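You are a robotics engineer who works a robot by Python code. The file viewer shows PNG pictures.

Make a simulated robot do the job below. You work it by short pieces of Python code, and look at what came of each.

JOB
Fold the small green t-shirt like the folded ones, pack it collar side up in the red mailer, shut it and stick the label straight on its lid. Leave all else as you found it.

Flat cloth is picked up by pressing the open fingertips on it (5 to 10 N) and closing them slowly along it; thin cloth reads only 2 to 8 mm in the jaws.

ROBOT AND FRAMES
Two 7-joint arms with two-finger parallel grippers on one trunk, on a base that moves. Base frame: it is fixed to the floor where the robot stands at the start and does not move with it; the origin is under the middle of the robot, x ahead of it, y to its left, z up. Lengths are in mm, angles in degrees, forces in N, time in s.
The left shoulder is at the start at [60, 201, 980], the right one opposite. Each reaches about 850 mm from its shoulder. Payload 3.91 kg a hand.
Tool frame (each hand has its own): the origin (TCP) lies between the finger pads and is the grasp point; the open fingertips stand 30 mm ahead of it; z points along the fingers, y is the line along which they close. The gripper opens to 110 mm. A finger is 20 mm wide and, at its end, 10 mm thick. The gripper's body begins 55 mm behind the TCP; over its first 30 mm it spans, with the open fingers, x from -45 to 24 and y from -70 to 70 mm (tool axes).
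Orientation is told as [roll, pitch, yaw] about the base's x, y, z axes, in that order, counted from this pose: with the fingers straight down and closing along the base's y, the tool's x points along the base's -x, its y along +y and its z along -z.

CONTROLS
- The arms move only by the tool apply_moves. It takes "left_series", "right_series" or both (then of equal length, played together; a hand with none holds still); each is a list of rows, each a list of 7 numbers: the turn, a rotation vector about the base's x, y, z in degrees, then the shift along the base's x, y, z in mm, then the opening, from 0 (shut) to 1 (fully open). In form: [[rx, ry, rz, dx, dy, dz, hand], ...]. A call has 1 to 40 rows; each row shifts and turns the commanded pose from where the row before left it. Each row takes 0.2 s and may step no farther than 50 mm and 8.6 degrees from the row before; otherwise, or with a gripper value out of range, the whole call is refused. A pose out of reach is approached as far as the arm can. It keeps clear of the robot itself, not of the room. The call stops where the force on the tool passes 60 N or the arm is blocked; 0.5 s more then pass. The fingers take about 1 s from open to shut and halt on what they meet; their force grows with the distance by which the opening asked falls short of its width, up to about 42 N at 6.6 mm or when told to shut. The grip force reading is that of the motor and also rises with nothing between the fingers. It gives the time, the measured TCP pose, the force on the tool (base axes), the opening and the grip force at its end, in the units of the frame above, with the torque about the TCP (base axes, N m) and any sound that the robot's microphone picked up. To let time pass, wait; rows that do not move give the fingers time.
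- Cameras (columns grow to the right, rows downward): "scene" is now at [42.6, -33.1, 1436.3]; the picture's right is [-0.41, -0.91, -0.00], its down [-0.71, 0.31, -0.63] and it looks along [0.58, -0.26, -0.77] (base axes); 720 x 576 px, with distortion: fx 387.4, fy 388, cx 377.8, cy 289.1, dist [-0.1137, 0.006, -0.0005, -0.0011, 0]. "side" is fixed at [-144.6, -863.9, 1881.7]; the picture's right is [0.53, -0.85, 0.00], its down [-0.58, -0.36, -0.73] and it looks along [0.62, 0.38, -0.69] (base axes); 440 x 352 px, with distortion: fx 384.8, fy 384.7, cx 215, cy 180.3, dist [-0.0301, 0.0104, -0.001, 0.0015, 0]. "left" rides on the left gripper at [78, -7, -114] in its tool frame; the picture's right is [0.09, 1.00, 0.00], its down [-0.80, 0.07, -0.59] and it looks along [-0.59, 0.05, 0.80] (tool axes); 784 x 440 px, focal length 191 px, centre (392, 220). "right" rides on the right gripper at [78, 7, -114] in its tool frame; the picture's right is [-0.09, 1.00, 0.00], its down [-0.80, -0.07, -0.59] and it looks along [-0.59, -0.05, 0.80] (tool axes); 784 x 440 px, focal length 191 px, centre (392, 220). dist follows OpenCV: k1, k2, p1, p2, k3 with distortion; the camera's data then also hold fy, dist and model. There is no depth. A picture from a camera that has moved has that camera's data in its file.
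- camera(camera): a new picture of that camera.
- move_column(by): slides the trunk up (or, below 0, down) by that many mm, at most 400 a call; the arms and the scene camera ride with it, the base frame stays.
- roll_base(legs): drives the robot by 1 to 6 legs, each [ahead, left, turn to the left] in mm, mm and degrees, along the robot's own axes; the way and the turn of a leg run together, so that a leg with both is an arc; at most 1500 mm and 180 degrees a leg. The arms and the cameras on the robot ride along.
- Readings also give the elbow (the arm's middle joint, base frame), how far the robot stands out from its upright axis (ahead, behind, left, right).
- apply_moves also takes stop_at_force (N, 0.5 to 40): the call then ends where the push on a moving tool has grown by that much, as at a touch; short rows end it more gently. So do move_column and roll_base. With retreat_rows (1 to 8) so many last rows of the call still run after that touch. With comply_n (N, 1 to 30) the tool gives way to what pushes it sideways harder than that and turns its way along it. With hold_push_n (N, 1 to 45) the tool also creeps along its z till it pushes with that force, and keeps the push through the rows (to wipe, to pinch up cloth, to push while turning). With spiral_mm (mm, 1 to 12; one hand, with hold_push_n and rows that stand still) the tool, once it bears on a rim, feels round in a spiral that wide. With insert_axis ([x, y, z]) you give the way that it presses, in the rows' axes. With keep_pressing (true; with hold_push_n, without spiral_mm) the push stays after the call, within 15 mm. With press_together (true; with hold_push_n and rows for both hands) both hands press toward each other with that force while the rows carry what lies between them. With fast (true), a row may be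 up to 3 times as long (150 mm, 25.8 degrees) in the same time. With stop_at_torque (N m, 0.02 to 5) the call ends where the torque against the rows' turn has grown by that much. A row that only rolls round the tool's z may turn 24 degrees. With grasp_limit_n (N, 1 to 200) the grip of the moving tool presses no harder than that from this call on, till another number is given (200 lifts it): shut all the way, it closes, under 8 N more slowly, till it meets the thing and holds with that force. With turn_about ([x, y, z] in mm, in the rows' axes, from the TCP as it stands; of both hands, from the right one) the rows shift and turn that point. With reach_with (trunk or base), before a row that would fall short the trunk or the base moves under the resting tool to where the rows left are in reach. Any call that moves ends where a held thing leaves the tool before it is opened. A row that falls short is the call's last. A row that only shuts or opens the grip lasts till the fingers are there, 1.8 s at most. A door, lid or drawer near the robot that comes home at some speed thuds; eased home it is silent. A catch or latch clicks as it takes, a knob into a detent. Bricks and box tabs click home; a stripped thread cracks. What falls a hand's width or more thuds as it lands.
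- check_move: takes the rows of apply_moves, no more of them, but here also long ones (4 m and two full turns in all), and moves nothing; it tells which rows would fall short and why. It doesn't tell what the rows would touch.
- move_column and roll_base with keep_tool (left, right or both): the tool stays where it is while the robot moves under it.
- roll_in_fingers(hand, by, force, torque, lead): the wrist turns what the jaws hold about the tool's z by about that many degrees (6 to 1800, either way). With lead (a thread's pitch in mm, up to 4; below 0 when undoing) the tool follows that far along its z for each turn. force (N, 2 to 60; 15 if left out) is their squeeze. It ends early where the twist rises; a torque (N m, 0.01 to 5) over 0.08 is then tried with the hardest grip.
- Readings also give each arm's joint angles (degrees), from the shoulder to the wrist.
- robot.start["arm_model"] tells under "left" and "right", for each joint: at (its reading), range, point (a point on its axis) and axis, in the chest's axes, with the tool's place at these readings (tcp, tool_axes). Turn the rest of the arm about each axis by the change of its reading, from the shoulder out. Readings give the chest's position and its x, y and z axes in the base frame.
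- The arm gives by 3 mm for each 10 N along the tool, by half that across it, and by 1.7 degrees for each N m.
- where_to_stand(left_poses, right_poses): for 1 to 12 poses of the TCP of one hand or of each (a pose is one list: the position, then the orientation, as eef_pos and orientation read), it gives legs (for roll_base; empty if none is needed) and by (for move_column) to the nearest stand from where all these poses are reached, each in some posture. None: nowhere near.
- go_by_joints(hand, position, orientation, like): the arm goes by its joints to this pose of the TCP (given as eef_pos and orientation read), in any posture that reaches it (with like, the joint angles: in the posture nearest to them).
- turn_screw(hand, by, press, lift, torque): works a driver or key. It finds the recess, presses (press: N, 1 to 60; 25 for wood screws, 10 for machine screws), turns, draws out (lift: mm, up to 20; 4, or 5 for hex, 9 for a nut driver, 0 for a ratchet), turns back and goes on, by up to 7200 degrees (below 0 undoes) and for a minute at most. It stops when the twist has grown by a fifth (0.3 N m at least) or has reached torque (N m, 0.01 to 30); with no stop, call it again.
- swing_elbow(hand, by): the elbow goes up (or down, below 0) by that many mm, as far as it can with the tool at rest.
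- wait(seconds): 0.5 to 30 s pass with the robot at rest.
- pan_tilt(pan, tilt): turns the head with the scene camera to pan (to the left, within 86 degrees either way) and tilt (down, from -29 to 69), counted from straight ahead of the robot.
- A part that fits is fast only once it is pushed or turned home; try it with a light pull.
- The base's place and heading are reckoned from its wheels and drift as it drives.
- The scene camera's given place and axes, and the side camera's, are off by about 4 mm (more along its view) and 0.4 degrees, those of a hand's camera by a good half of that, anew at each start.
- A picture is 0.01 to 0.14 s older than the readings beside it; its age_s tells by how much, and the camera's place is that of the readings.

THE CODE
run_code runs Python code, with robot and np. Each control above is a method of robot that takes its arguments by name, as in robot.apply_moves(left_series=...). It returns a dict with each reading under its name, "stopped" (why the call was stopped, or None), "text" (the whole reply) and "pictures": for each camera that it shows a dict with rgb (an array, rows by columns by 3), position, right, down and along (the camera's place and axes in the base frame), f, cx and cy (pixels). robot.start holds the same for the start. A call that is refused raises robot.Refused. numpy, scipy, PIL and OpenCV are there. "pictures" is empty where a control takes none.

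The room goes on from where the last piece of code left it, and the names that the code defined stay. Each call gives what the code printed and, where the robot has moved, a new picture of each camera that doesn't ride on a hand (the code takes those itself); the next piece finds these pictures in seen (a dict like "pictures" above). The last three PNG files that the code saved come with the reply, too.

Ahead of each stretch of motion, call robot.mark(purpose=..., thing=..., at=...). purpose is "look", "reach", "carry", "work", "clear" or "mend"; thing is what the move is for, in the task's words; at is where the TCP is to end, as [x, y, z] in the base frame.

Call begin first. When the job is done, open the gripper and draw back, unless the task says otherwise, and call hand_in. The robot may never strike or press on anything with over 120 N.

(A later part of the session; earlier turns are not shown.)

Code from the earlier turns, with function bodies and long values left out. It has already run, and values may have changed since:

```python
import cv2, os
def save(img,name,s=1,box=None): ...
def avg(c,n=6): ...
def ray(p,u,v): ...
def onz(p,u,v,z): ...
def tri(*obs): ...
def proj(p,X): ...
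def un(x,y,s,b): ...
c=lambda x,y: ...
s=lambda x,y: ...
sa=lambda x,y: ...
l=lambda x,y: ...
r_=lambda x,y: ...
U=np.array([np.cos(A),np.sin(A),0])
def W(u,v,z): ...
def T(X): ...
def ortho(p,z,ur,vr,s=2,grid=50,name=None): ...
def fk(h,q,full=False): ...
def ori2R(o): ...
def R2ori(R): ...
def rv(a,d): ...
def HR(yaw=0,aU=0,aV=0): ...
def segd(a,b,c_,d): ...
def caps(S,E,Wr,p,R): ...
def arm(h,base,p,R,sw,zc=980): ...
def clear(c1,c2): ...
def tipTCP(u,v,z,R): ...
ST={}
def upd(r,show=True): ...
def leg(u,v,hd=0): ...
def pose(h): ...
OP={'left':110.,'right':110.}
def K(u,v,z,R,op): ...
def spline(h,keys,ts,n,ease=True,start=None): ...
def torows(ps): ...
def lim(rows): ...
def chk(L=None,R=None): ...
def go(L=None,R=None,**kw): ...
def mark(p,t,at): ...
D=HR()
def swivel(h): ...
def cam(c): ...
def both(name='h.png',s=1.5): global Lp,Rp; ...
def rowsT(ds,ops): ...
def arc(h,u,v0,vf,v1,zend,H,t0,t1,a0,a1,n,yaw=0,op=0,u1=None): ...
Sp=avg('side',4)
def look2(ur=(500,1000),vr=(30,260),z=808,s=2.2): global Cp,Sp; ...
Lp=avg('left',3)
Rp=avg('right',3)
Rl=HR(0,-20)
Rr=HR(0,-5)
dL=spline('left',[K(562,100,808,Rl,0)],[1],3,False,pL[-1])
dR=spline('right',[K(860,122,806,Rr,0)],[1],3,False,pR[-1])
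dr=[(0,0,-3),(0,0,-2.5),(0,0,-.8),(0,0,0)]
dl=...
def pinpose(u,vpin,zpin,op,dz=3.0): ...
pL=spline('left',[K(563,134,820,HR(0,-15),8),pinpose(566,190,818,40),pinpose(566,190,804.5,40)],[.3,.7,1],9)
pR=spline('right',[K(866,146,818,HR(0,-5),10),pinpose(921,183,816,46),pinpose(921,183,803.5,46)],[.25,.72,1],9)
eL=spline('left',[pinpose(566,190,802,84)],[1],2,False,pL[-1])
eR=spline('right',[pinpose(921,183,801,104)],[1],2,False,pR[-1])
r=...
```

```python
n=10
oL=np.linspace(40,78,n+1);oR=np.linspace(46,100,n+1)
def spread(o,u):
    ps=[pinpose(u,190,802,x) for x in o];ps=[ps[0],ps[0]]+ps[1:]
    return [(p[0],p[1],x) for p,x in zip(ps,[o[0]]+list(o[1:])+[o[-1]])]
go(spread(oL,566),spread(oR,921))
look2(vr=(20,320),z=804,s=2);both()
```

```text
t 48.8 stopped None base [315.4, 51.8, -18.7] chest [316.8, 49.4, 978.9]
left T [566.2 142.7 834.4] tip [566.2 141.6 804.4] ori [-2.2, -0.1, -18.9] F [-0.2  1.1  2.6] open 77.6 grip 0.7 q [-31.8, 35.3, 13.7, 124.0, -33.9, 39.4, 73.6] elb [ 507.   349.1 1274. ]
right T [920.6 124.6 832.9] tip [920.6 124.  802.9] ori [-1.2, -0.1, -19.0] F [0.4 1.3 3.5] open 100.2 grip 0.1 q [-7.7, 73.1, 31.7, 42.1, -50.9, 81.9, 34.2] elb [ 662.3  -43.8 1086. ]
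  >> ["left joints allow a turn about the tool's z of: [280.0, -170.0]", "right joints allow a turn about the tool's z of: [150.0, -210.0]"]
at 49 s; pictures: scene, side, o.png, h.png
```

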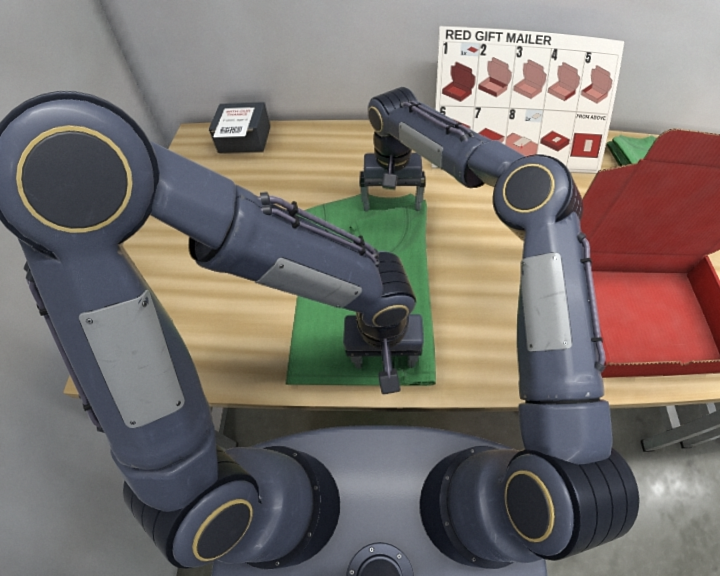

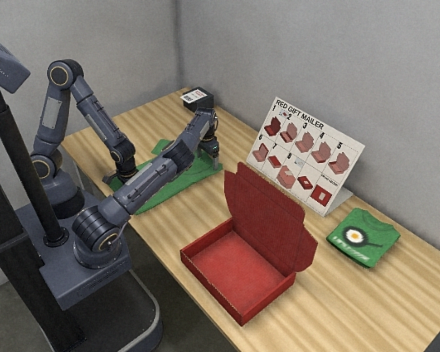

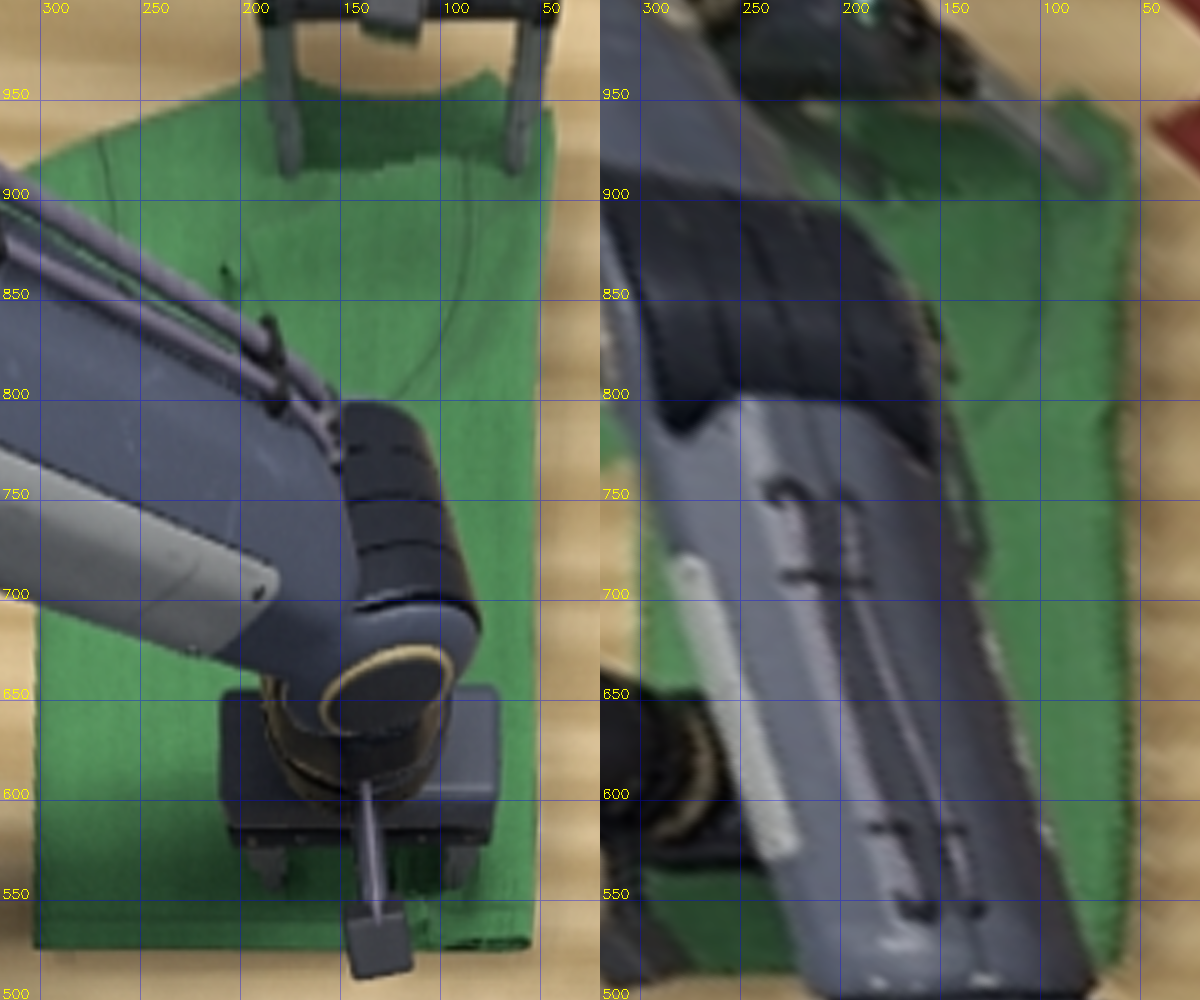

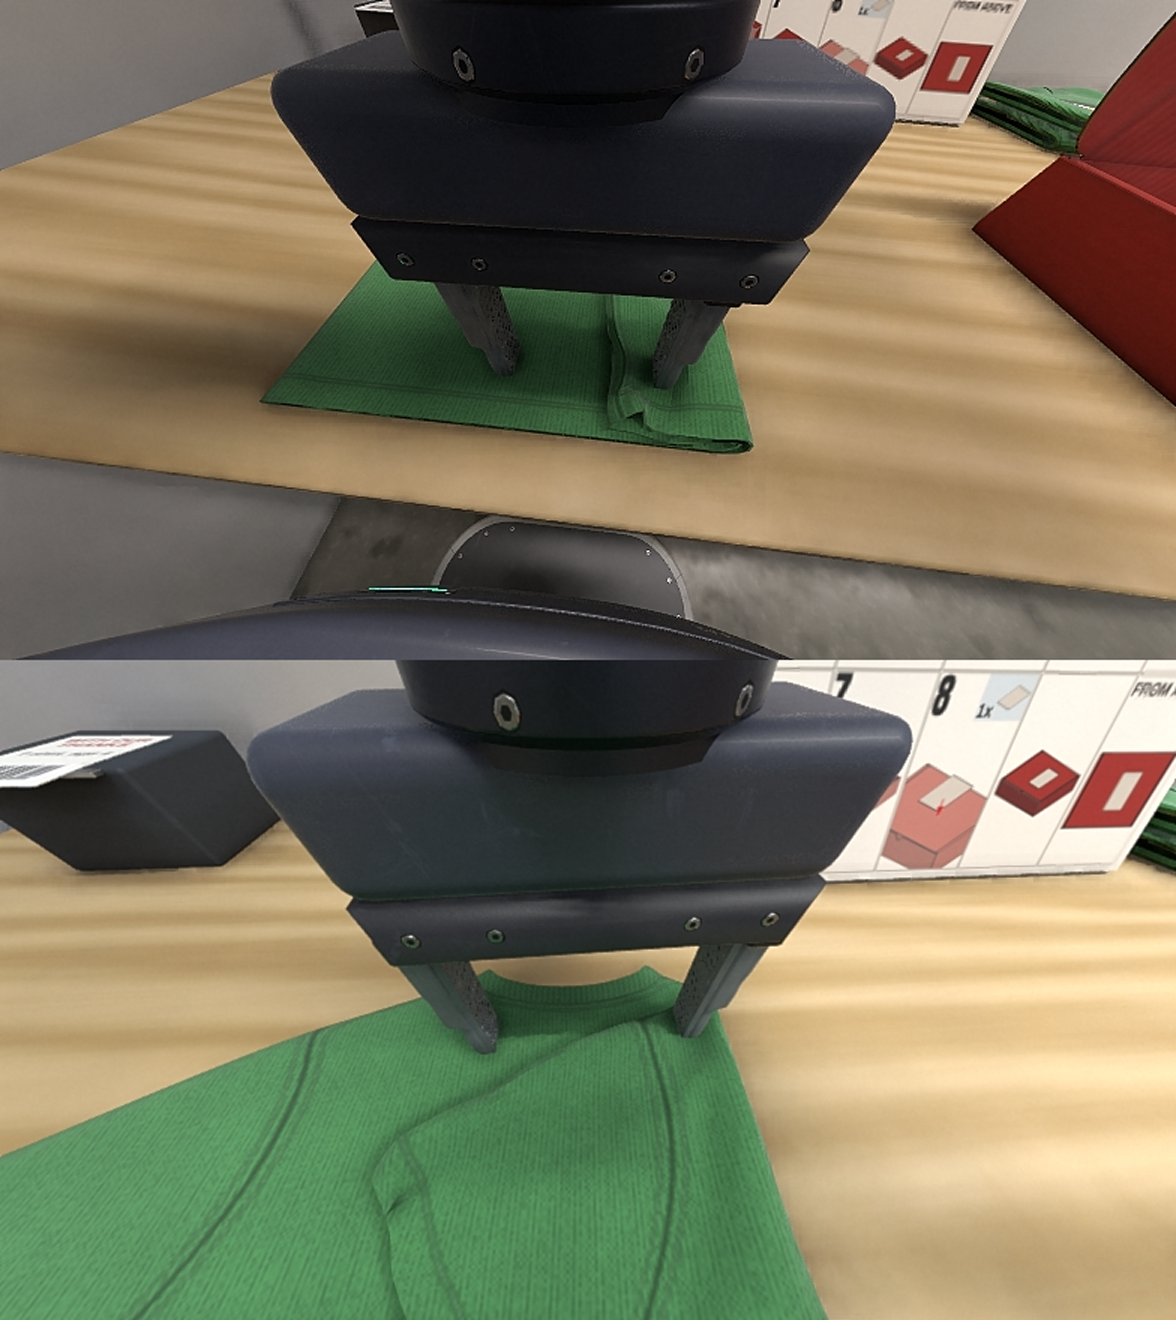

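```python
save(np.hstack([ortho(Rp,803,(740,1000),(200,420),2.5,grid=20),ortho(Sp,803,(740,1000),(200,420),2.5,grid=20)]),'o.png')
def arc2(h,p0,R0_,vf,v1,zend,H,lean,a0,a1,n,sg=1,start=None,u1=None):
    "p0=(u,v) of the pinch; the hand's x axis follows the cloth edge as it turns over"
    ps=[(*pose(h),OP[h]) if start is None else start];e=R0_[:,0]*np.sign(R0_[:,0]@U)
    for a in np.linspace(a0,a1,n+1)[1:]:
        ca,sa_=np.cos(np.radians(a)),np.sin(np.radians(a))
        v=vf+((p0[1]-vf)*ca if a<=90 else -(v1-vf)*ca)
        z=(802+H*sa_) if a<=90 else zend+(802+H-zend)*sa_
        R=rv(U,sg*a)@rv(e,-sg*(a-lean*a/180))@R0_
        ps.append(K(p0[0] if u1 is None else p0[0]+(u1-p0[0])*a/180,v,z,R,0))
    return ps
RS=HR(31)
pL=spline('left',[K(567,143,830,HR(0,-2),78),K(610,290,875,HR(8),55),K(760,360,870,HR(22),35),K(843,357,820,RS,28)],[.1,.42,.75,1],20)
pR=spline('right',[K(919,124,830,HR(0,-1),100),K(760,100,875,HR(),70),K(600,170,870,HR(),40),K(543,284,820,HR(),28)],[.1,.42,.75,1],20)
aL=arc2('left',(850,346),RS,220,106,816,118,45,0,180,12,start=pL[-1]);aR=arc2('right',(543,272),D,226,184,815,46,45,0,180,12,start=pR[-1])
chk(pL+aL[1:],pR+aR[1:]);print([R2ori(p[1]) for p in aL[::3]])
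```

```text
L (np.float64(36.6), np.float64(7.9))
R (np.float64(38.1), np.float64(3.8))
every row is in reach
[array([ 0.,  0., 12.]), array([  6.9, -21.4,   4. ]), array([ 22.5, -31. , -19. ]), array([ 38.1, -21.4, -42. ]), array([ 45.,   0., -50.])]
at 49 s; pictures: scene, side, o.png
```

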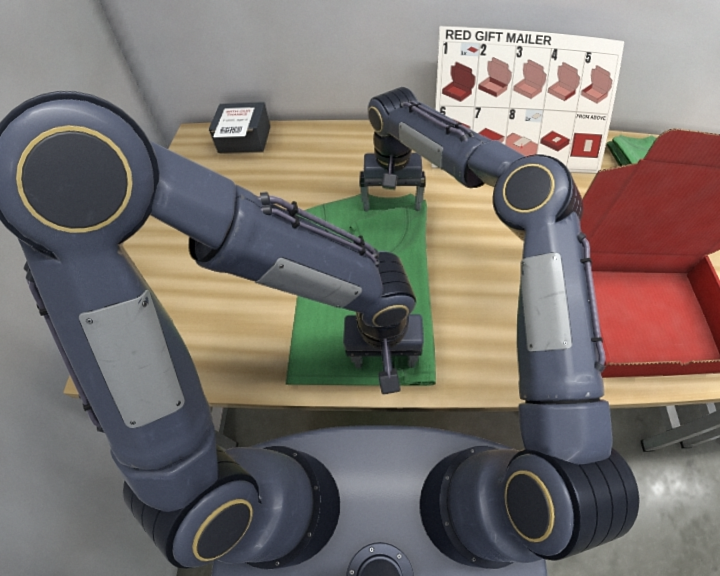

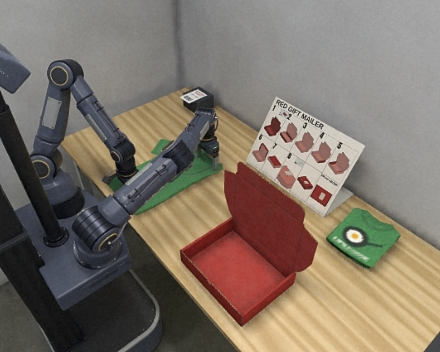

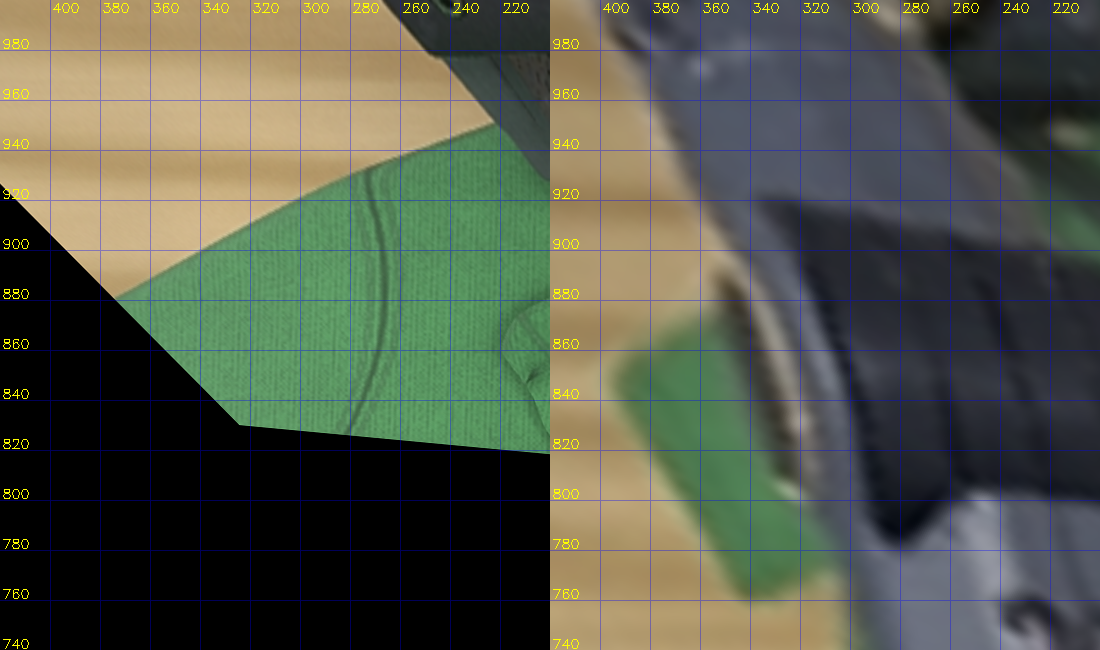

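```python
mark('reach','small green t-shirt: left sleeve and hem corner',pL[-1][0])
go(pL,pR);both()
a=ortho(Lp,803,(750,910),(290,430),4,grid=20);b=ortho(Rp,803,(480,640),(210,350),4,grid=20)
save(np.hstack([a,b]),'p.png')
look2(vr=(20,420),z=804,s=1.7)
```

```text
t 53.4 stopped None base [315.4, 51.8, -18.7] chest [317.2, 50.1, 979.2]
left T [842.6 357.1 848.2] tip [842.6 357.  818.2] ori [-0.1, -0.1, 11.7] F [-0.2  0.2 -0.2] open 29.5 grip 0.1 q [-2.4, 44.5, 0.2, 78.3, -23.5, 60.0, 45.4] elb [ 578.   425.4 1209. ]
right T [543.5 284.1 847.2] tip [543.5 284.1 817.2] ori [-0.1, 0.0, -18.8] F [ 0.1 -0.1  0.2] open 28.6 grip 0.0 q [-32.1, 54.4, 37.1, 104.9, -47.4, 59.0, 97.2] elb [ 574.1   18.9 1214. ]
  >> ["left joints allow a turn about the tool's z of: [240.0, -150.0]", "right joints allow a turn about the tool's z of: [130.0, -280.0]"]
at 53 s; pictures: scene, side, h.png, p.png, o.png
```

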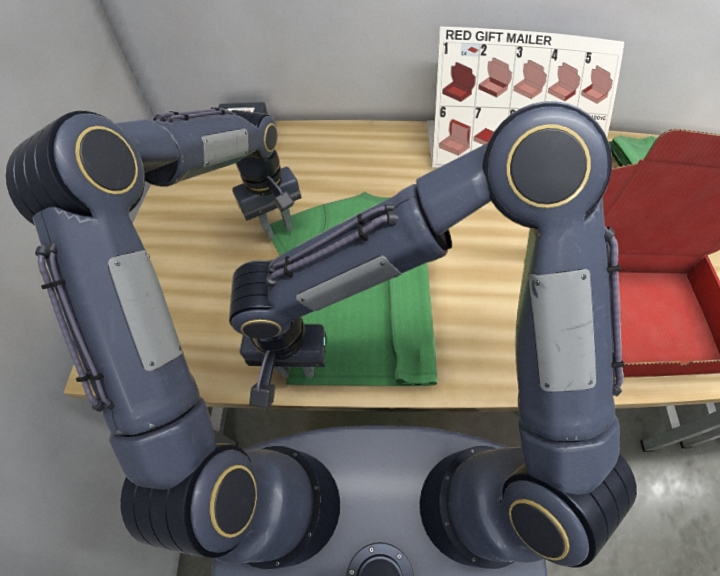

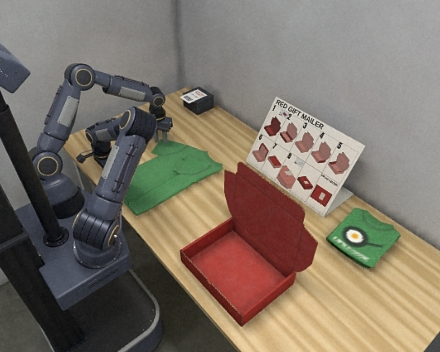

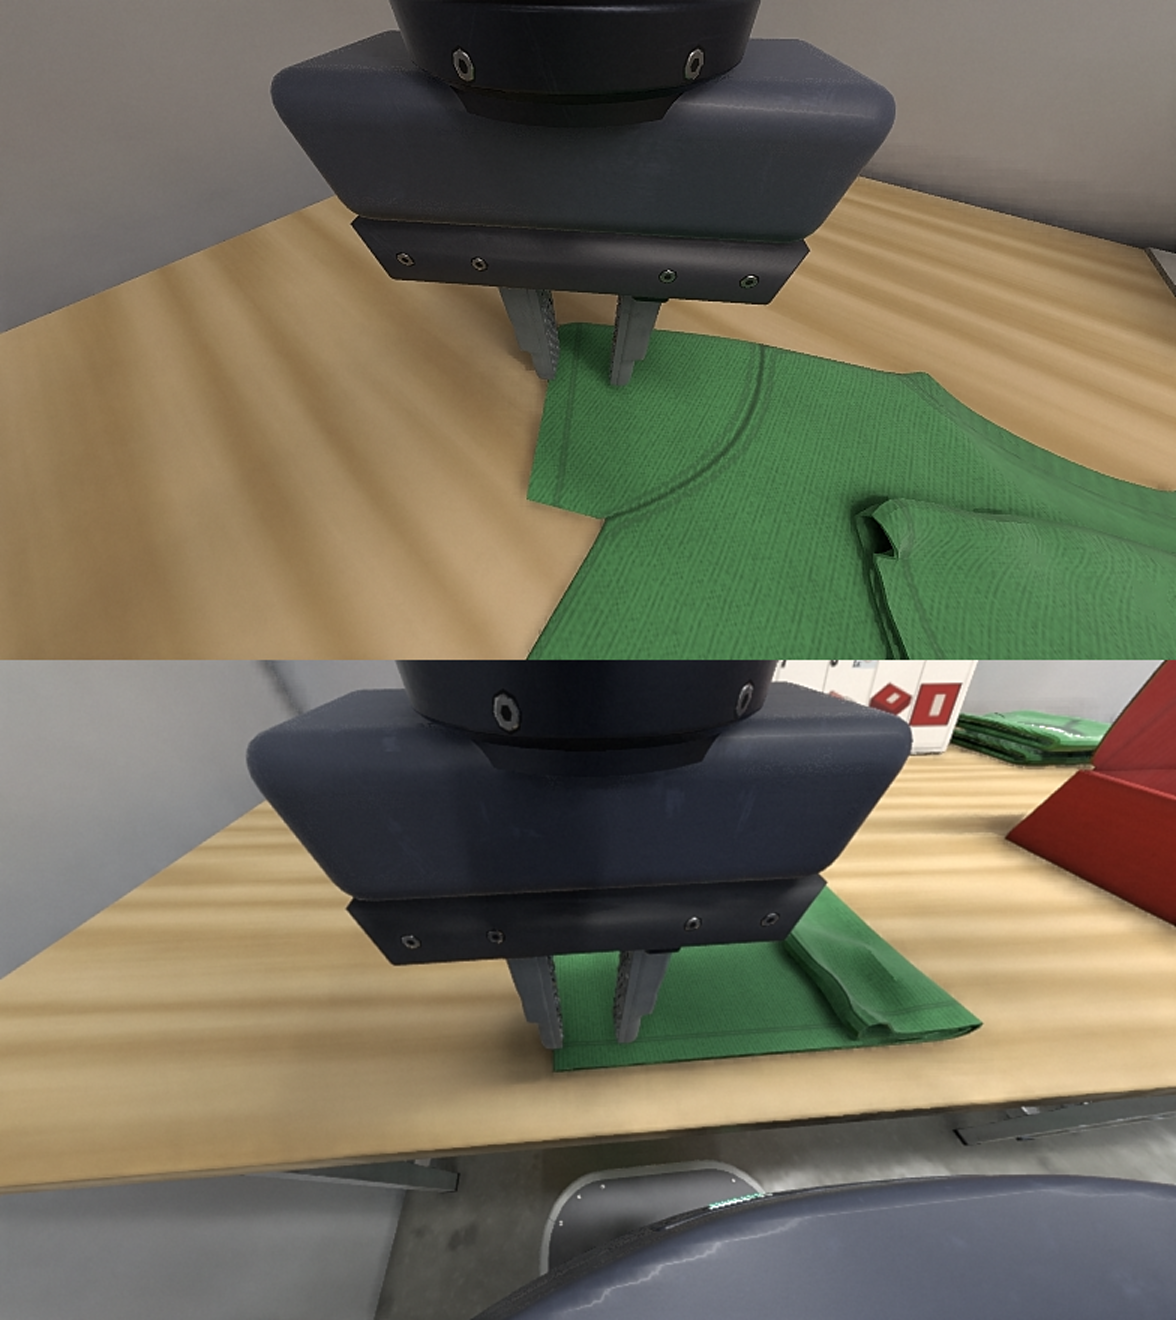

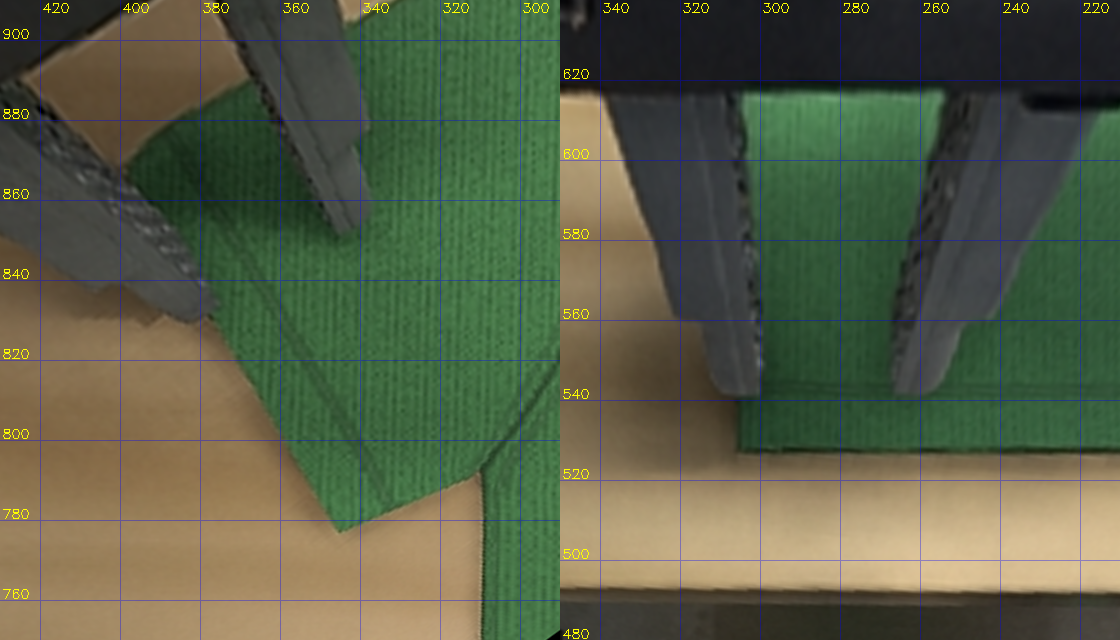

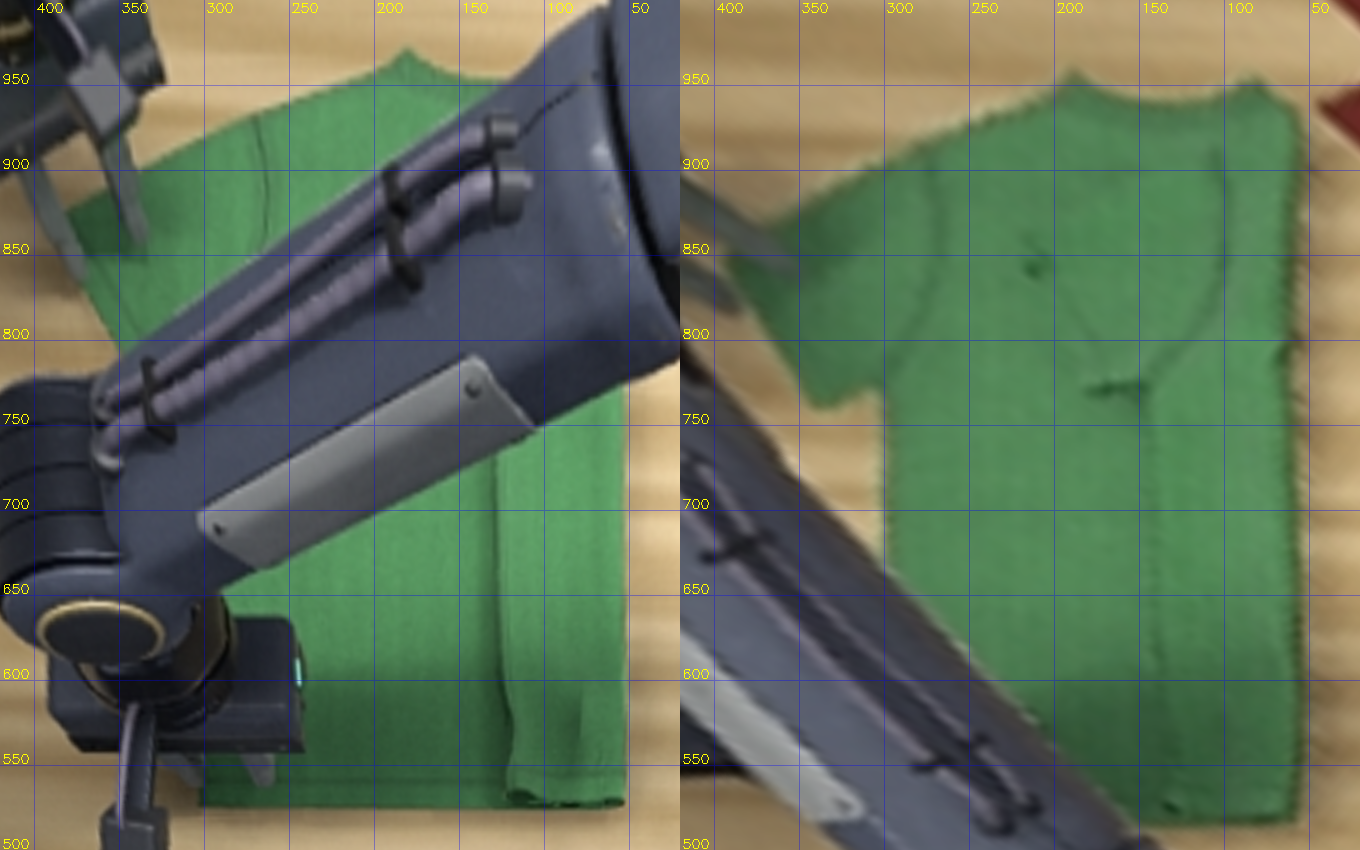

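```python
nn=np.array([-.513,.858,0])
dl=[(0,0,-6),(0,0,-5)]+[(0,0,0)]*5
r=upd(robot.apply_moves(left_series=rowsT(dl,[28]*7),right_series=rowsT(dl,[28]*7),hold_push_n=7))
if min(ST['left_ft_force'][2],ST['right_ft_force'][2])>5:
    ops=[24.5,21,17,13,0,0,0,0];sh=[1.5,2,2,2,3,1.5,0,0]
    r=upd(robot.apply_moves(left_series=rowsT([-x*nn for x in sh],ops),right_series=rowsT([(0,-x,0) for x in sh],ops),hold_push_n=7))
    OP.update(left=0,right=0)
def zoom(name='z.png',box=(320,170,470,320),s=4.5):
    global Lp,Rp
    Lp=cam('left');Rp=cam('right')
    f=lambda p:cv2.resize(np.rot90(p['rgb'],2)[box[1]:box[3],box[0]:box[2]],None,fx=s,fy=s,interpolation=cv2.INTER_CUBIC)
    save(np.hstack([f(Lp),f(Rp)]),name)
zoom()
```

```text
t 54.9 stopped None base [315.4, 51.8, -18.7] chest [316.4, 50.0, 979.3]
left T [842.9 357.  832.8] tip [842.9 357.  802.8] ori [0.0, -0.1, 11.9] F [-0.7 -0.5  7. ] open 27.5 grip 0.1 q [-2.1, 46.1, -0.3, 78.6, -23.6, 58.1, 45.8] elb [ 584.   423.2 1203. ]
right T [543.2 283.9 831.6] tip [543.2 283.8 801.6] ori [-0.2, 0.0, -18.7] F [-0.8  0.1  7.4] open 27.5 grip 0.0 q [-32.5, 56.1, 35.5, 105.3, -48.8, 57.0, 97.8] elb [ 578.2   25.6 1208. ]
  >> ["left joints allow a turn about the tool's z of: [240.0, -160.0]", "right joints allow a turn about the tool's z of: [130.0, -280.0]"]
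t 56.7 stopped None base [315.5, 51.8, -18.7] chest [316.6, 50.2, 979.3]
left T [849.2 347.6 832.8] tip [849.2 347.8 802.8] ori [0.2, -0.2, 12.1] F [-0.7  1.8  7.4] open 3.4 grip 42.1 q [-3.2, 47.4, -0.4, 76.8, -23.6, 59.0, 46.7] elb [ 589.2  417.6 1199. ]
right T [542.9 273.  831.7] tip [542.9 273.1 801.7] ori [0.1, 0.0, -18.6] F [0.3 1.4 6.6] open 3.4 grip 42.3 q [-31.3, 54.6, 35.4, 107.6, -48.9, 55.8, 97.6] elb [ 577.3   15.8 1212. ]
  >> ["left joints allow a turn about the tool's z of: [240.0, -160.0]", "right joints allow a turn about the tool's z of: [140.0, -280.0]"]
at 57 s; pictures: scene, side, z.png
```

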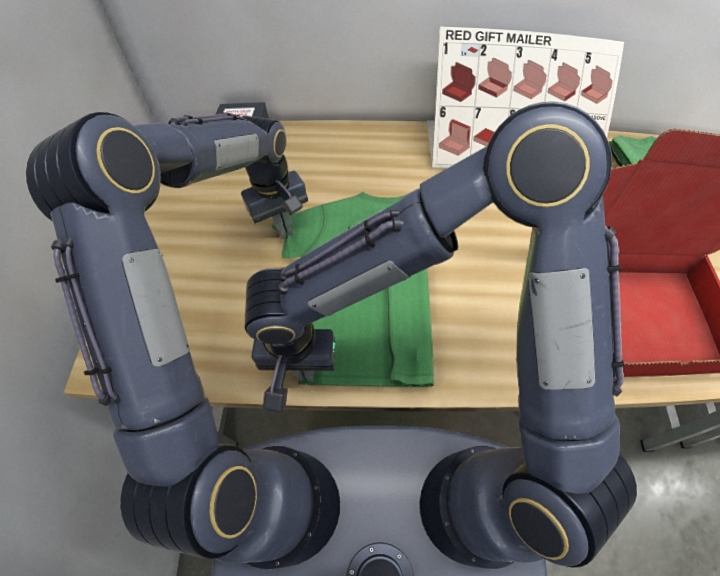

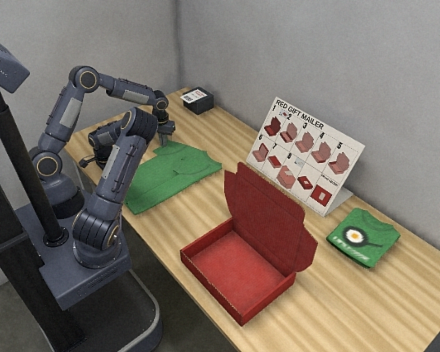

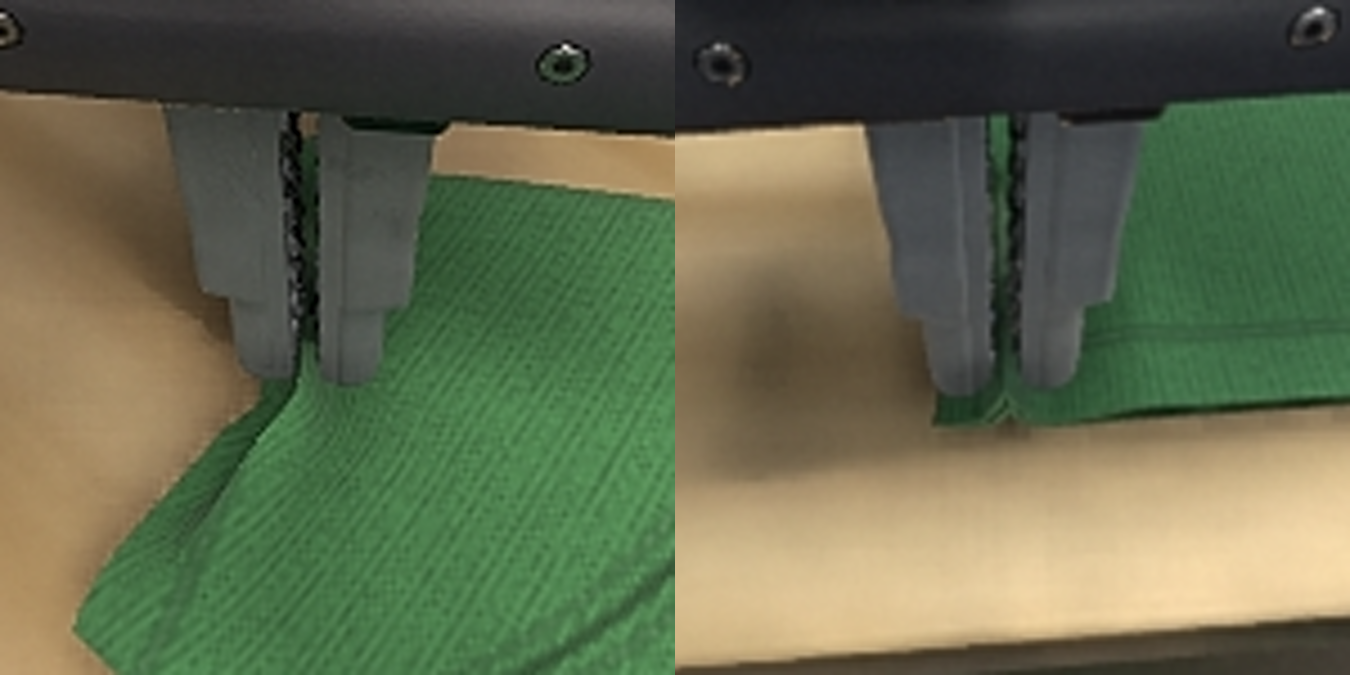

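```python
aL=arc2('left',(849,348),RS,223,106,816,120,45,0,90,9);aR=arc2('right',(543,273),D,229,184,815,46,45,0,90,9)
mark('work','small green t-shirt: fold the left side in',tipTCP(849,108,816,HR(-31)))
go(aL,aR);both();look2(vr=(20,320),z=804,s=2)
```

```text
t 59.7 stopped None base [315.4, 51.8, -18.7] chest [316.6, 49.2, 979.2]
left T [834.3 210.5 943.6] tip [848.6 221.8 919.8] ori [22.1, -31.0, -18.8] F [-0.   0.1 -0.6] open 3.4 grip 42.2 q [-39.7, 43.1, -11.0, 88.1, -54.9, 58.4, 66.8] elb [ 518.6  297.  1262. ]
right T [543.6 215.9 872.4] tip [543.6 227.  844.5] ori [21.8, 0.2, -19.1] F [ 0.2 -0.  -0.3] open 3.4 grip 41.9 q [-9.4, 36.6, 44.0, 127.3, -47.4, 32.4, 89.5] elb [ 540.3 -113.3 1246. ]
  >> ["left joints allow a turn about the tool's z of: [240.0, -150.0]", "right joints allow a turn about the tool's z of: [180.0, -280.0]"]
at 60 s; pictures: scene, side, h.png, o.png
```

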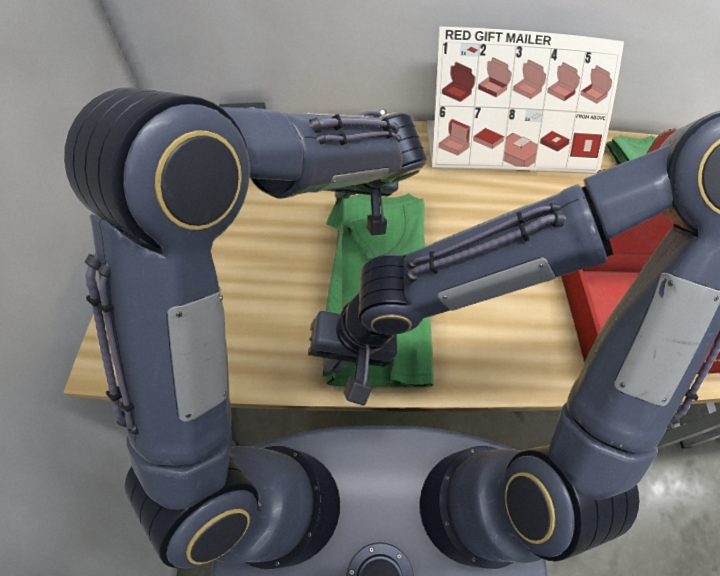

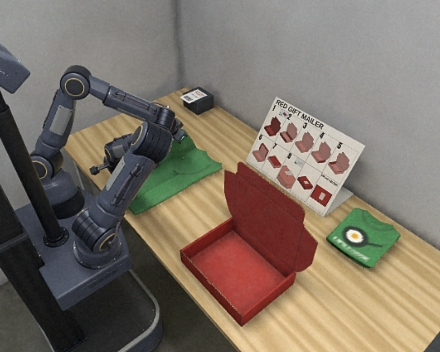

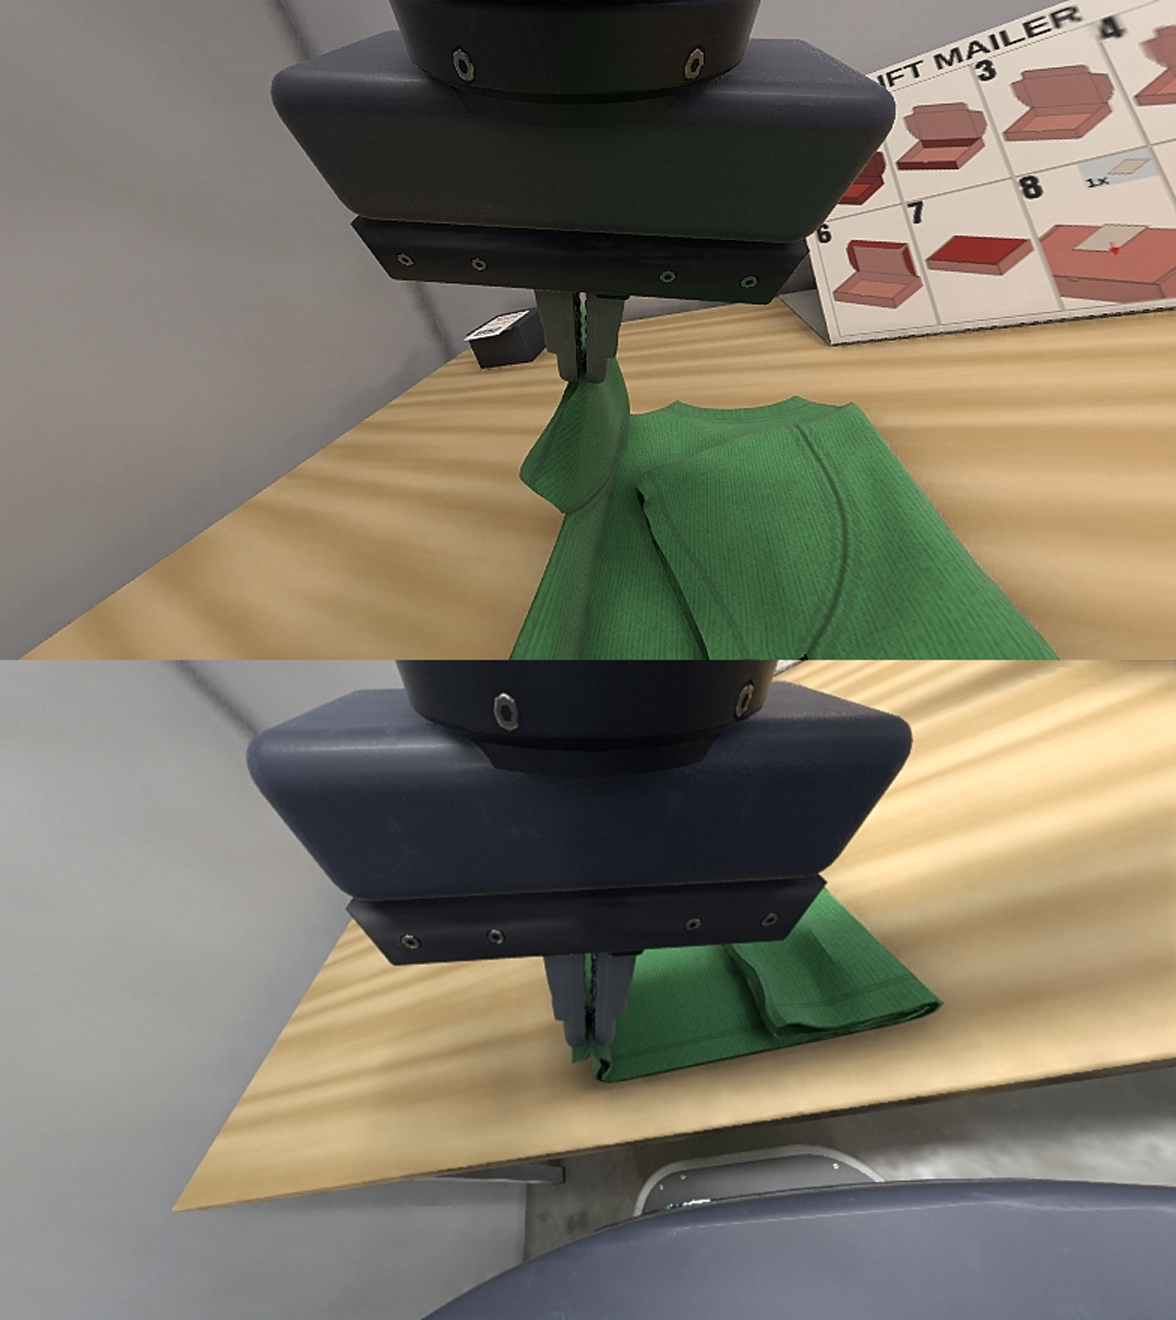

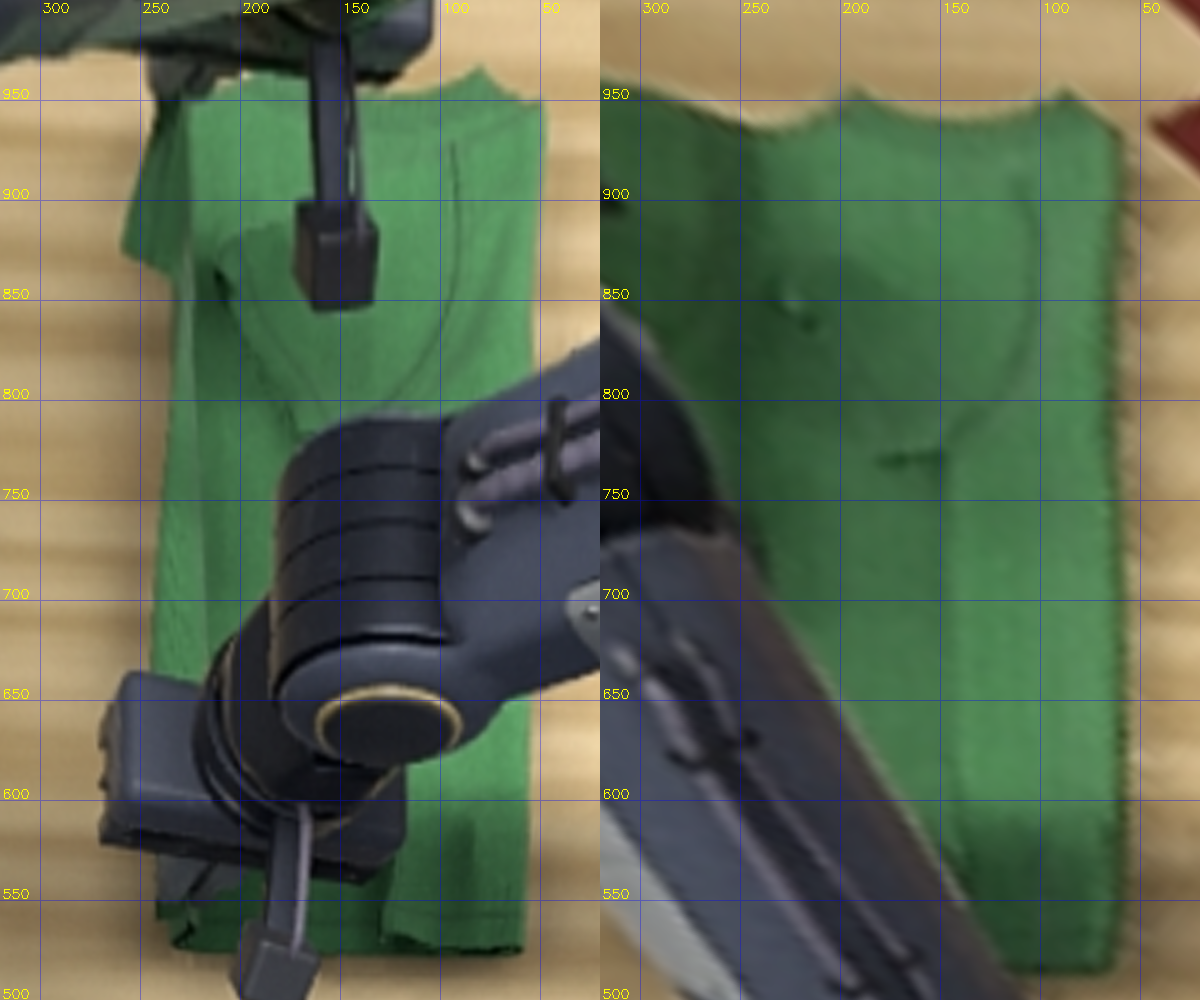

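```python
aL=arc2('left',(849,348),RS,222,117,820,118,45,90,180,9);aR=arc2('right',(543,273),D,227,199,814,43,45,90,180,9)
go(aL,aR);both();look2(vr=(20,320),z=804,s=2)
a=ortho(Lp,806,(740,990),(40,260),2.5,grid=20);b=ortho(Rp,806,(490,640),(130,270),2.5*250/150,grid=20)
save(np.hstack([a,b[:len(a)]]),'p.png')
```

```text
t 62.9 stopped None base [315.4, 51.8, -18.7] chest [316.5, 48.6, 979.9]
left T [837.7  98.1 841.3] tip [848.6 116.2 820. ] ori [44.8, 0.2, -50.1] F [ 0.2  0.1 -0.3] open 3.4 grip 41.7 q [-43.2, 74.2, -5.7, 59.5, -54.4, 79.7, 32.2] elb [ 578.6  174.9 1143. ]
right T [543.1 178.3 835.3] tip [543.1 199.6 814.1] ori [45.1, 0.2, -19.2] F [ 0.6 -0.3 -0.5] open 3.4 grip 41.5 q [3.8, 37.3, 28.5, 141.3, -63.8, -7.6, 82.7] elb [ 546.4 -155.6 1228. ]
  >> ["left joints allow a turn about the tool's z of: [210.0, -160.0]", "right joints allow a turn about the tool's z of: [240.0, -280.0]"]
at 64 s; pictures: scene, side, h.png, o.png, p.png
```

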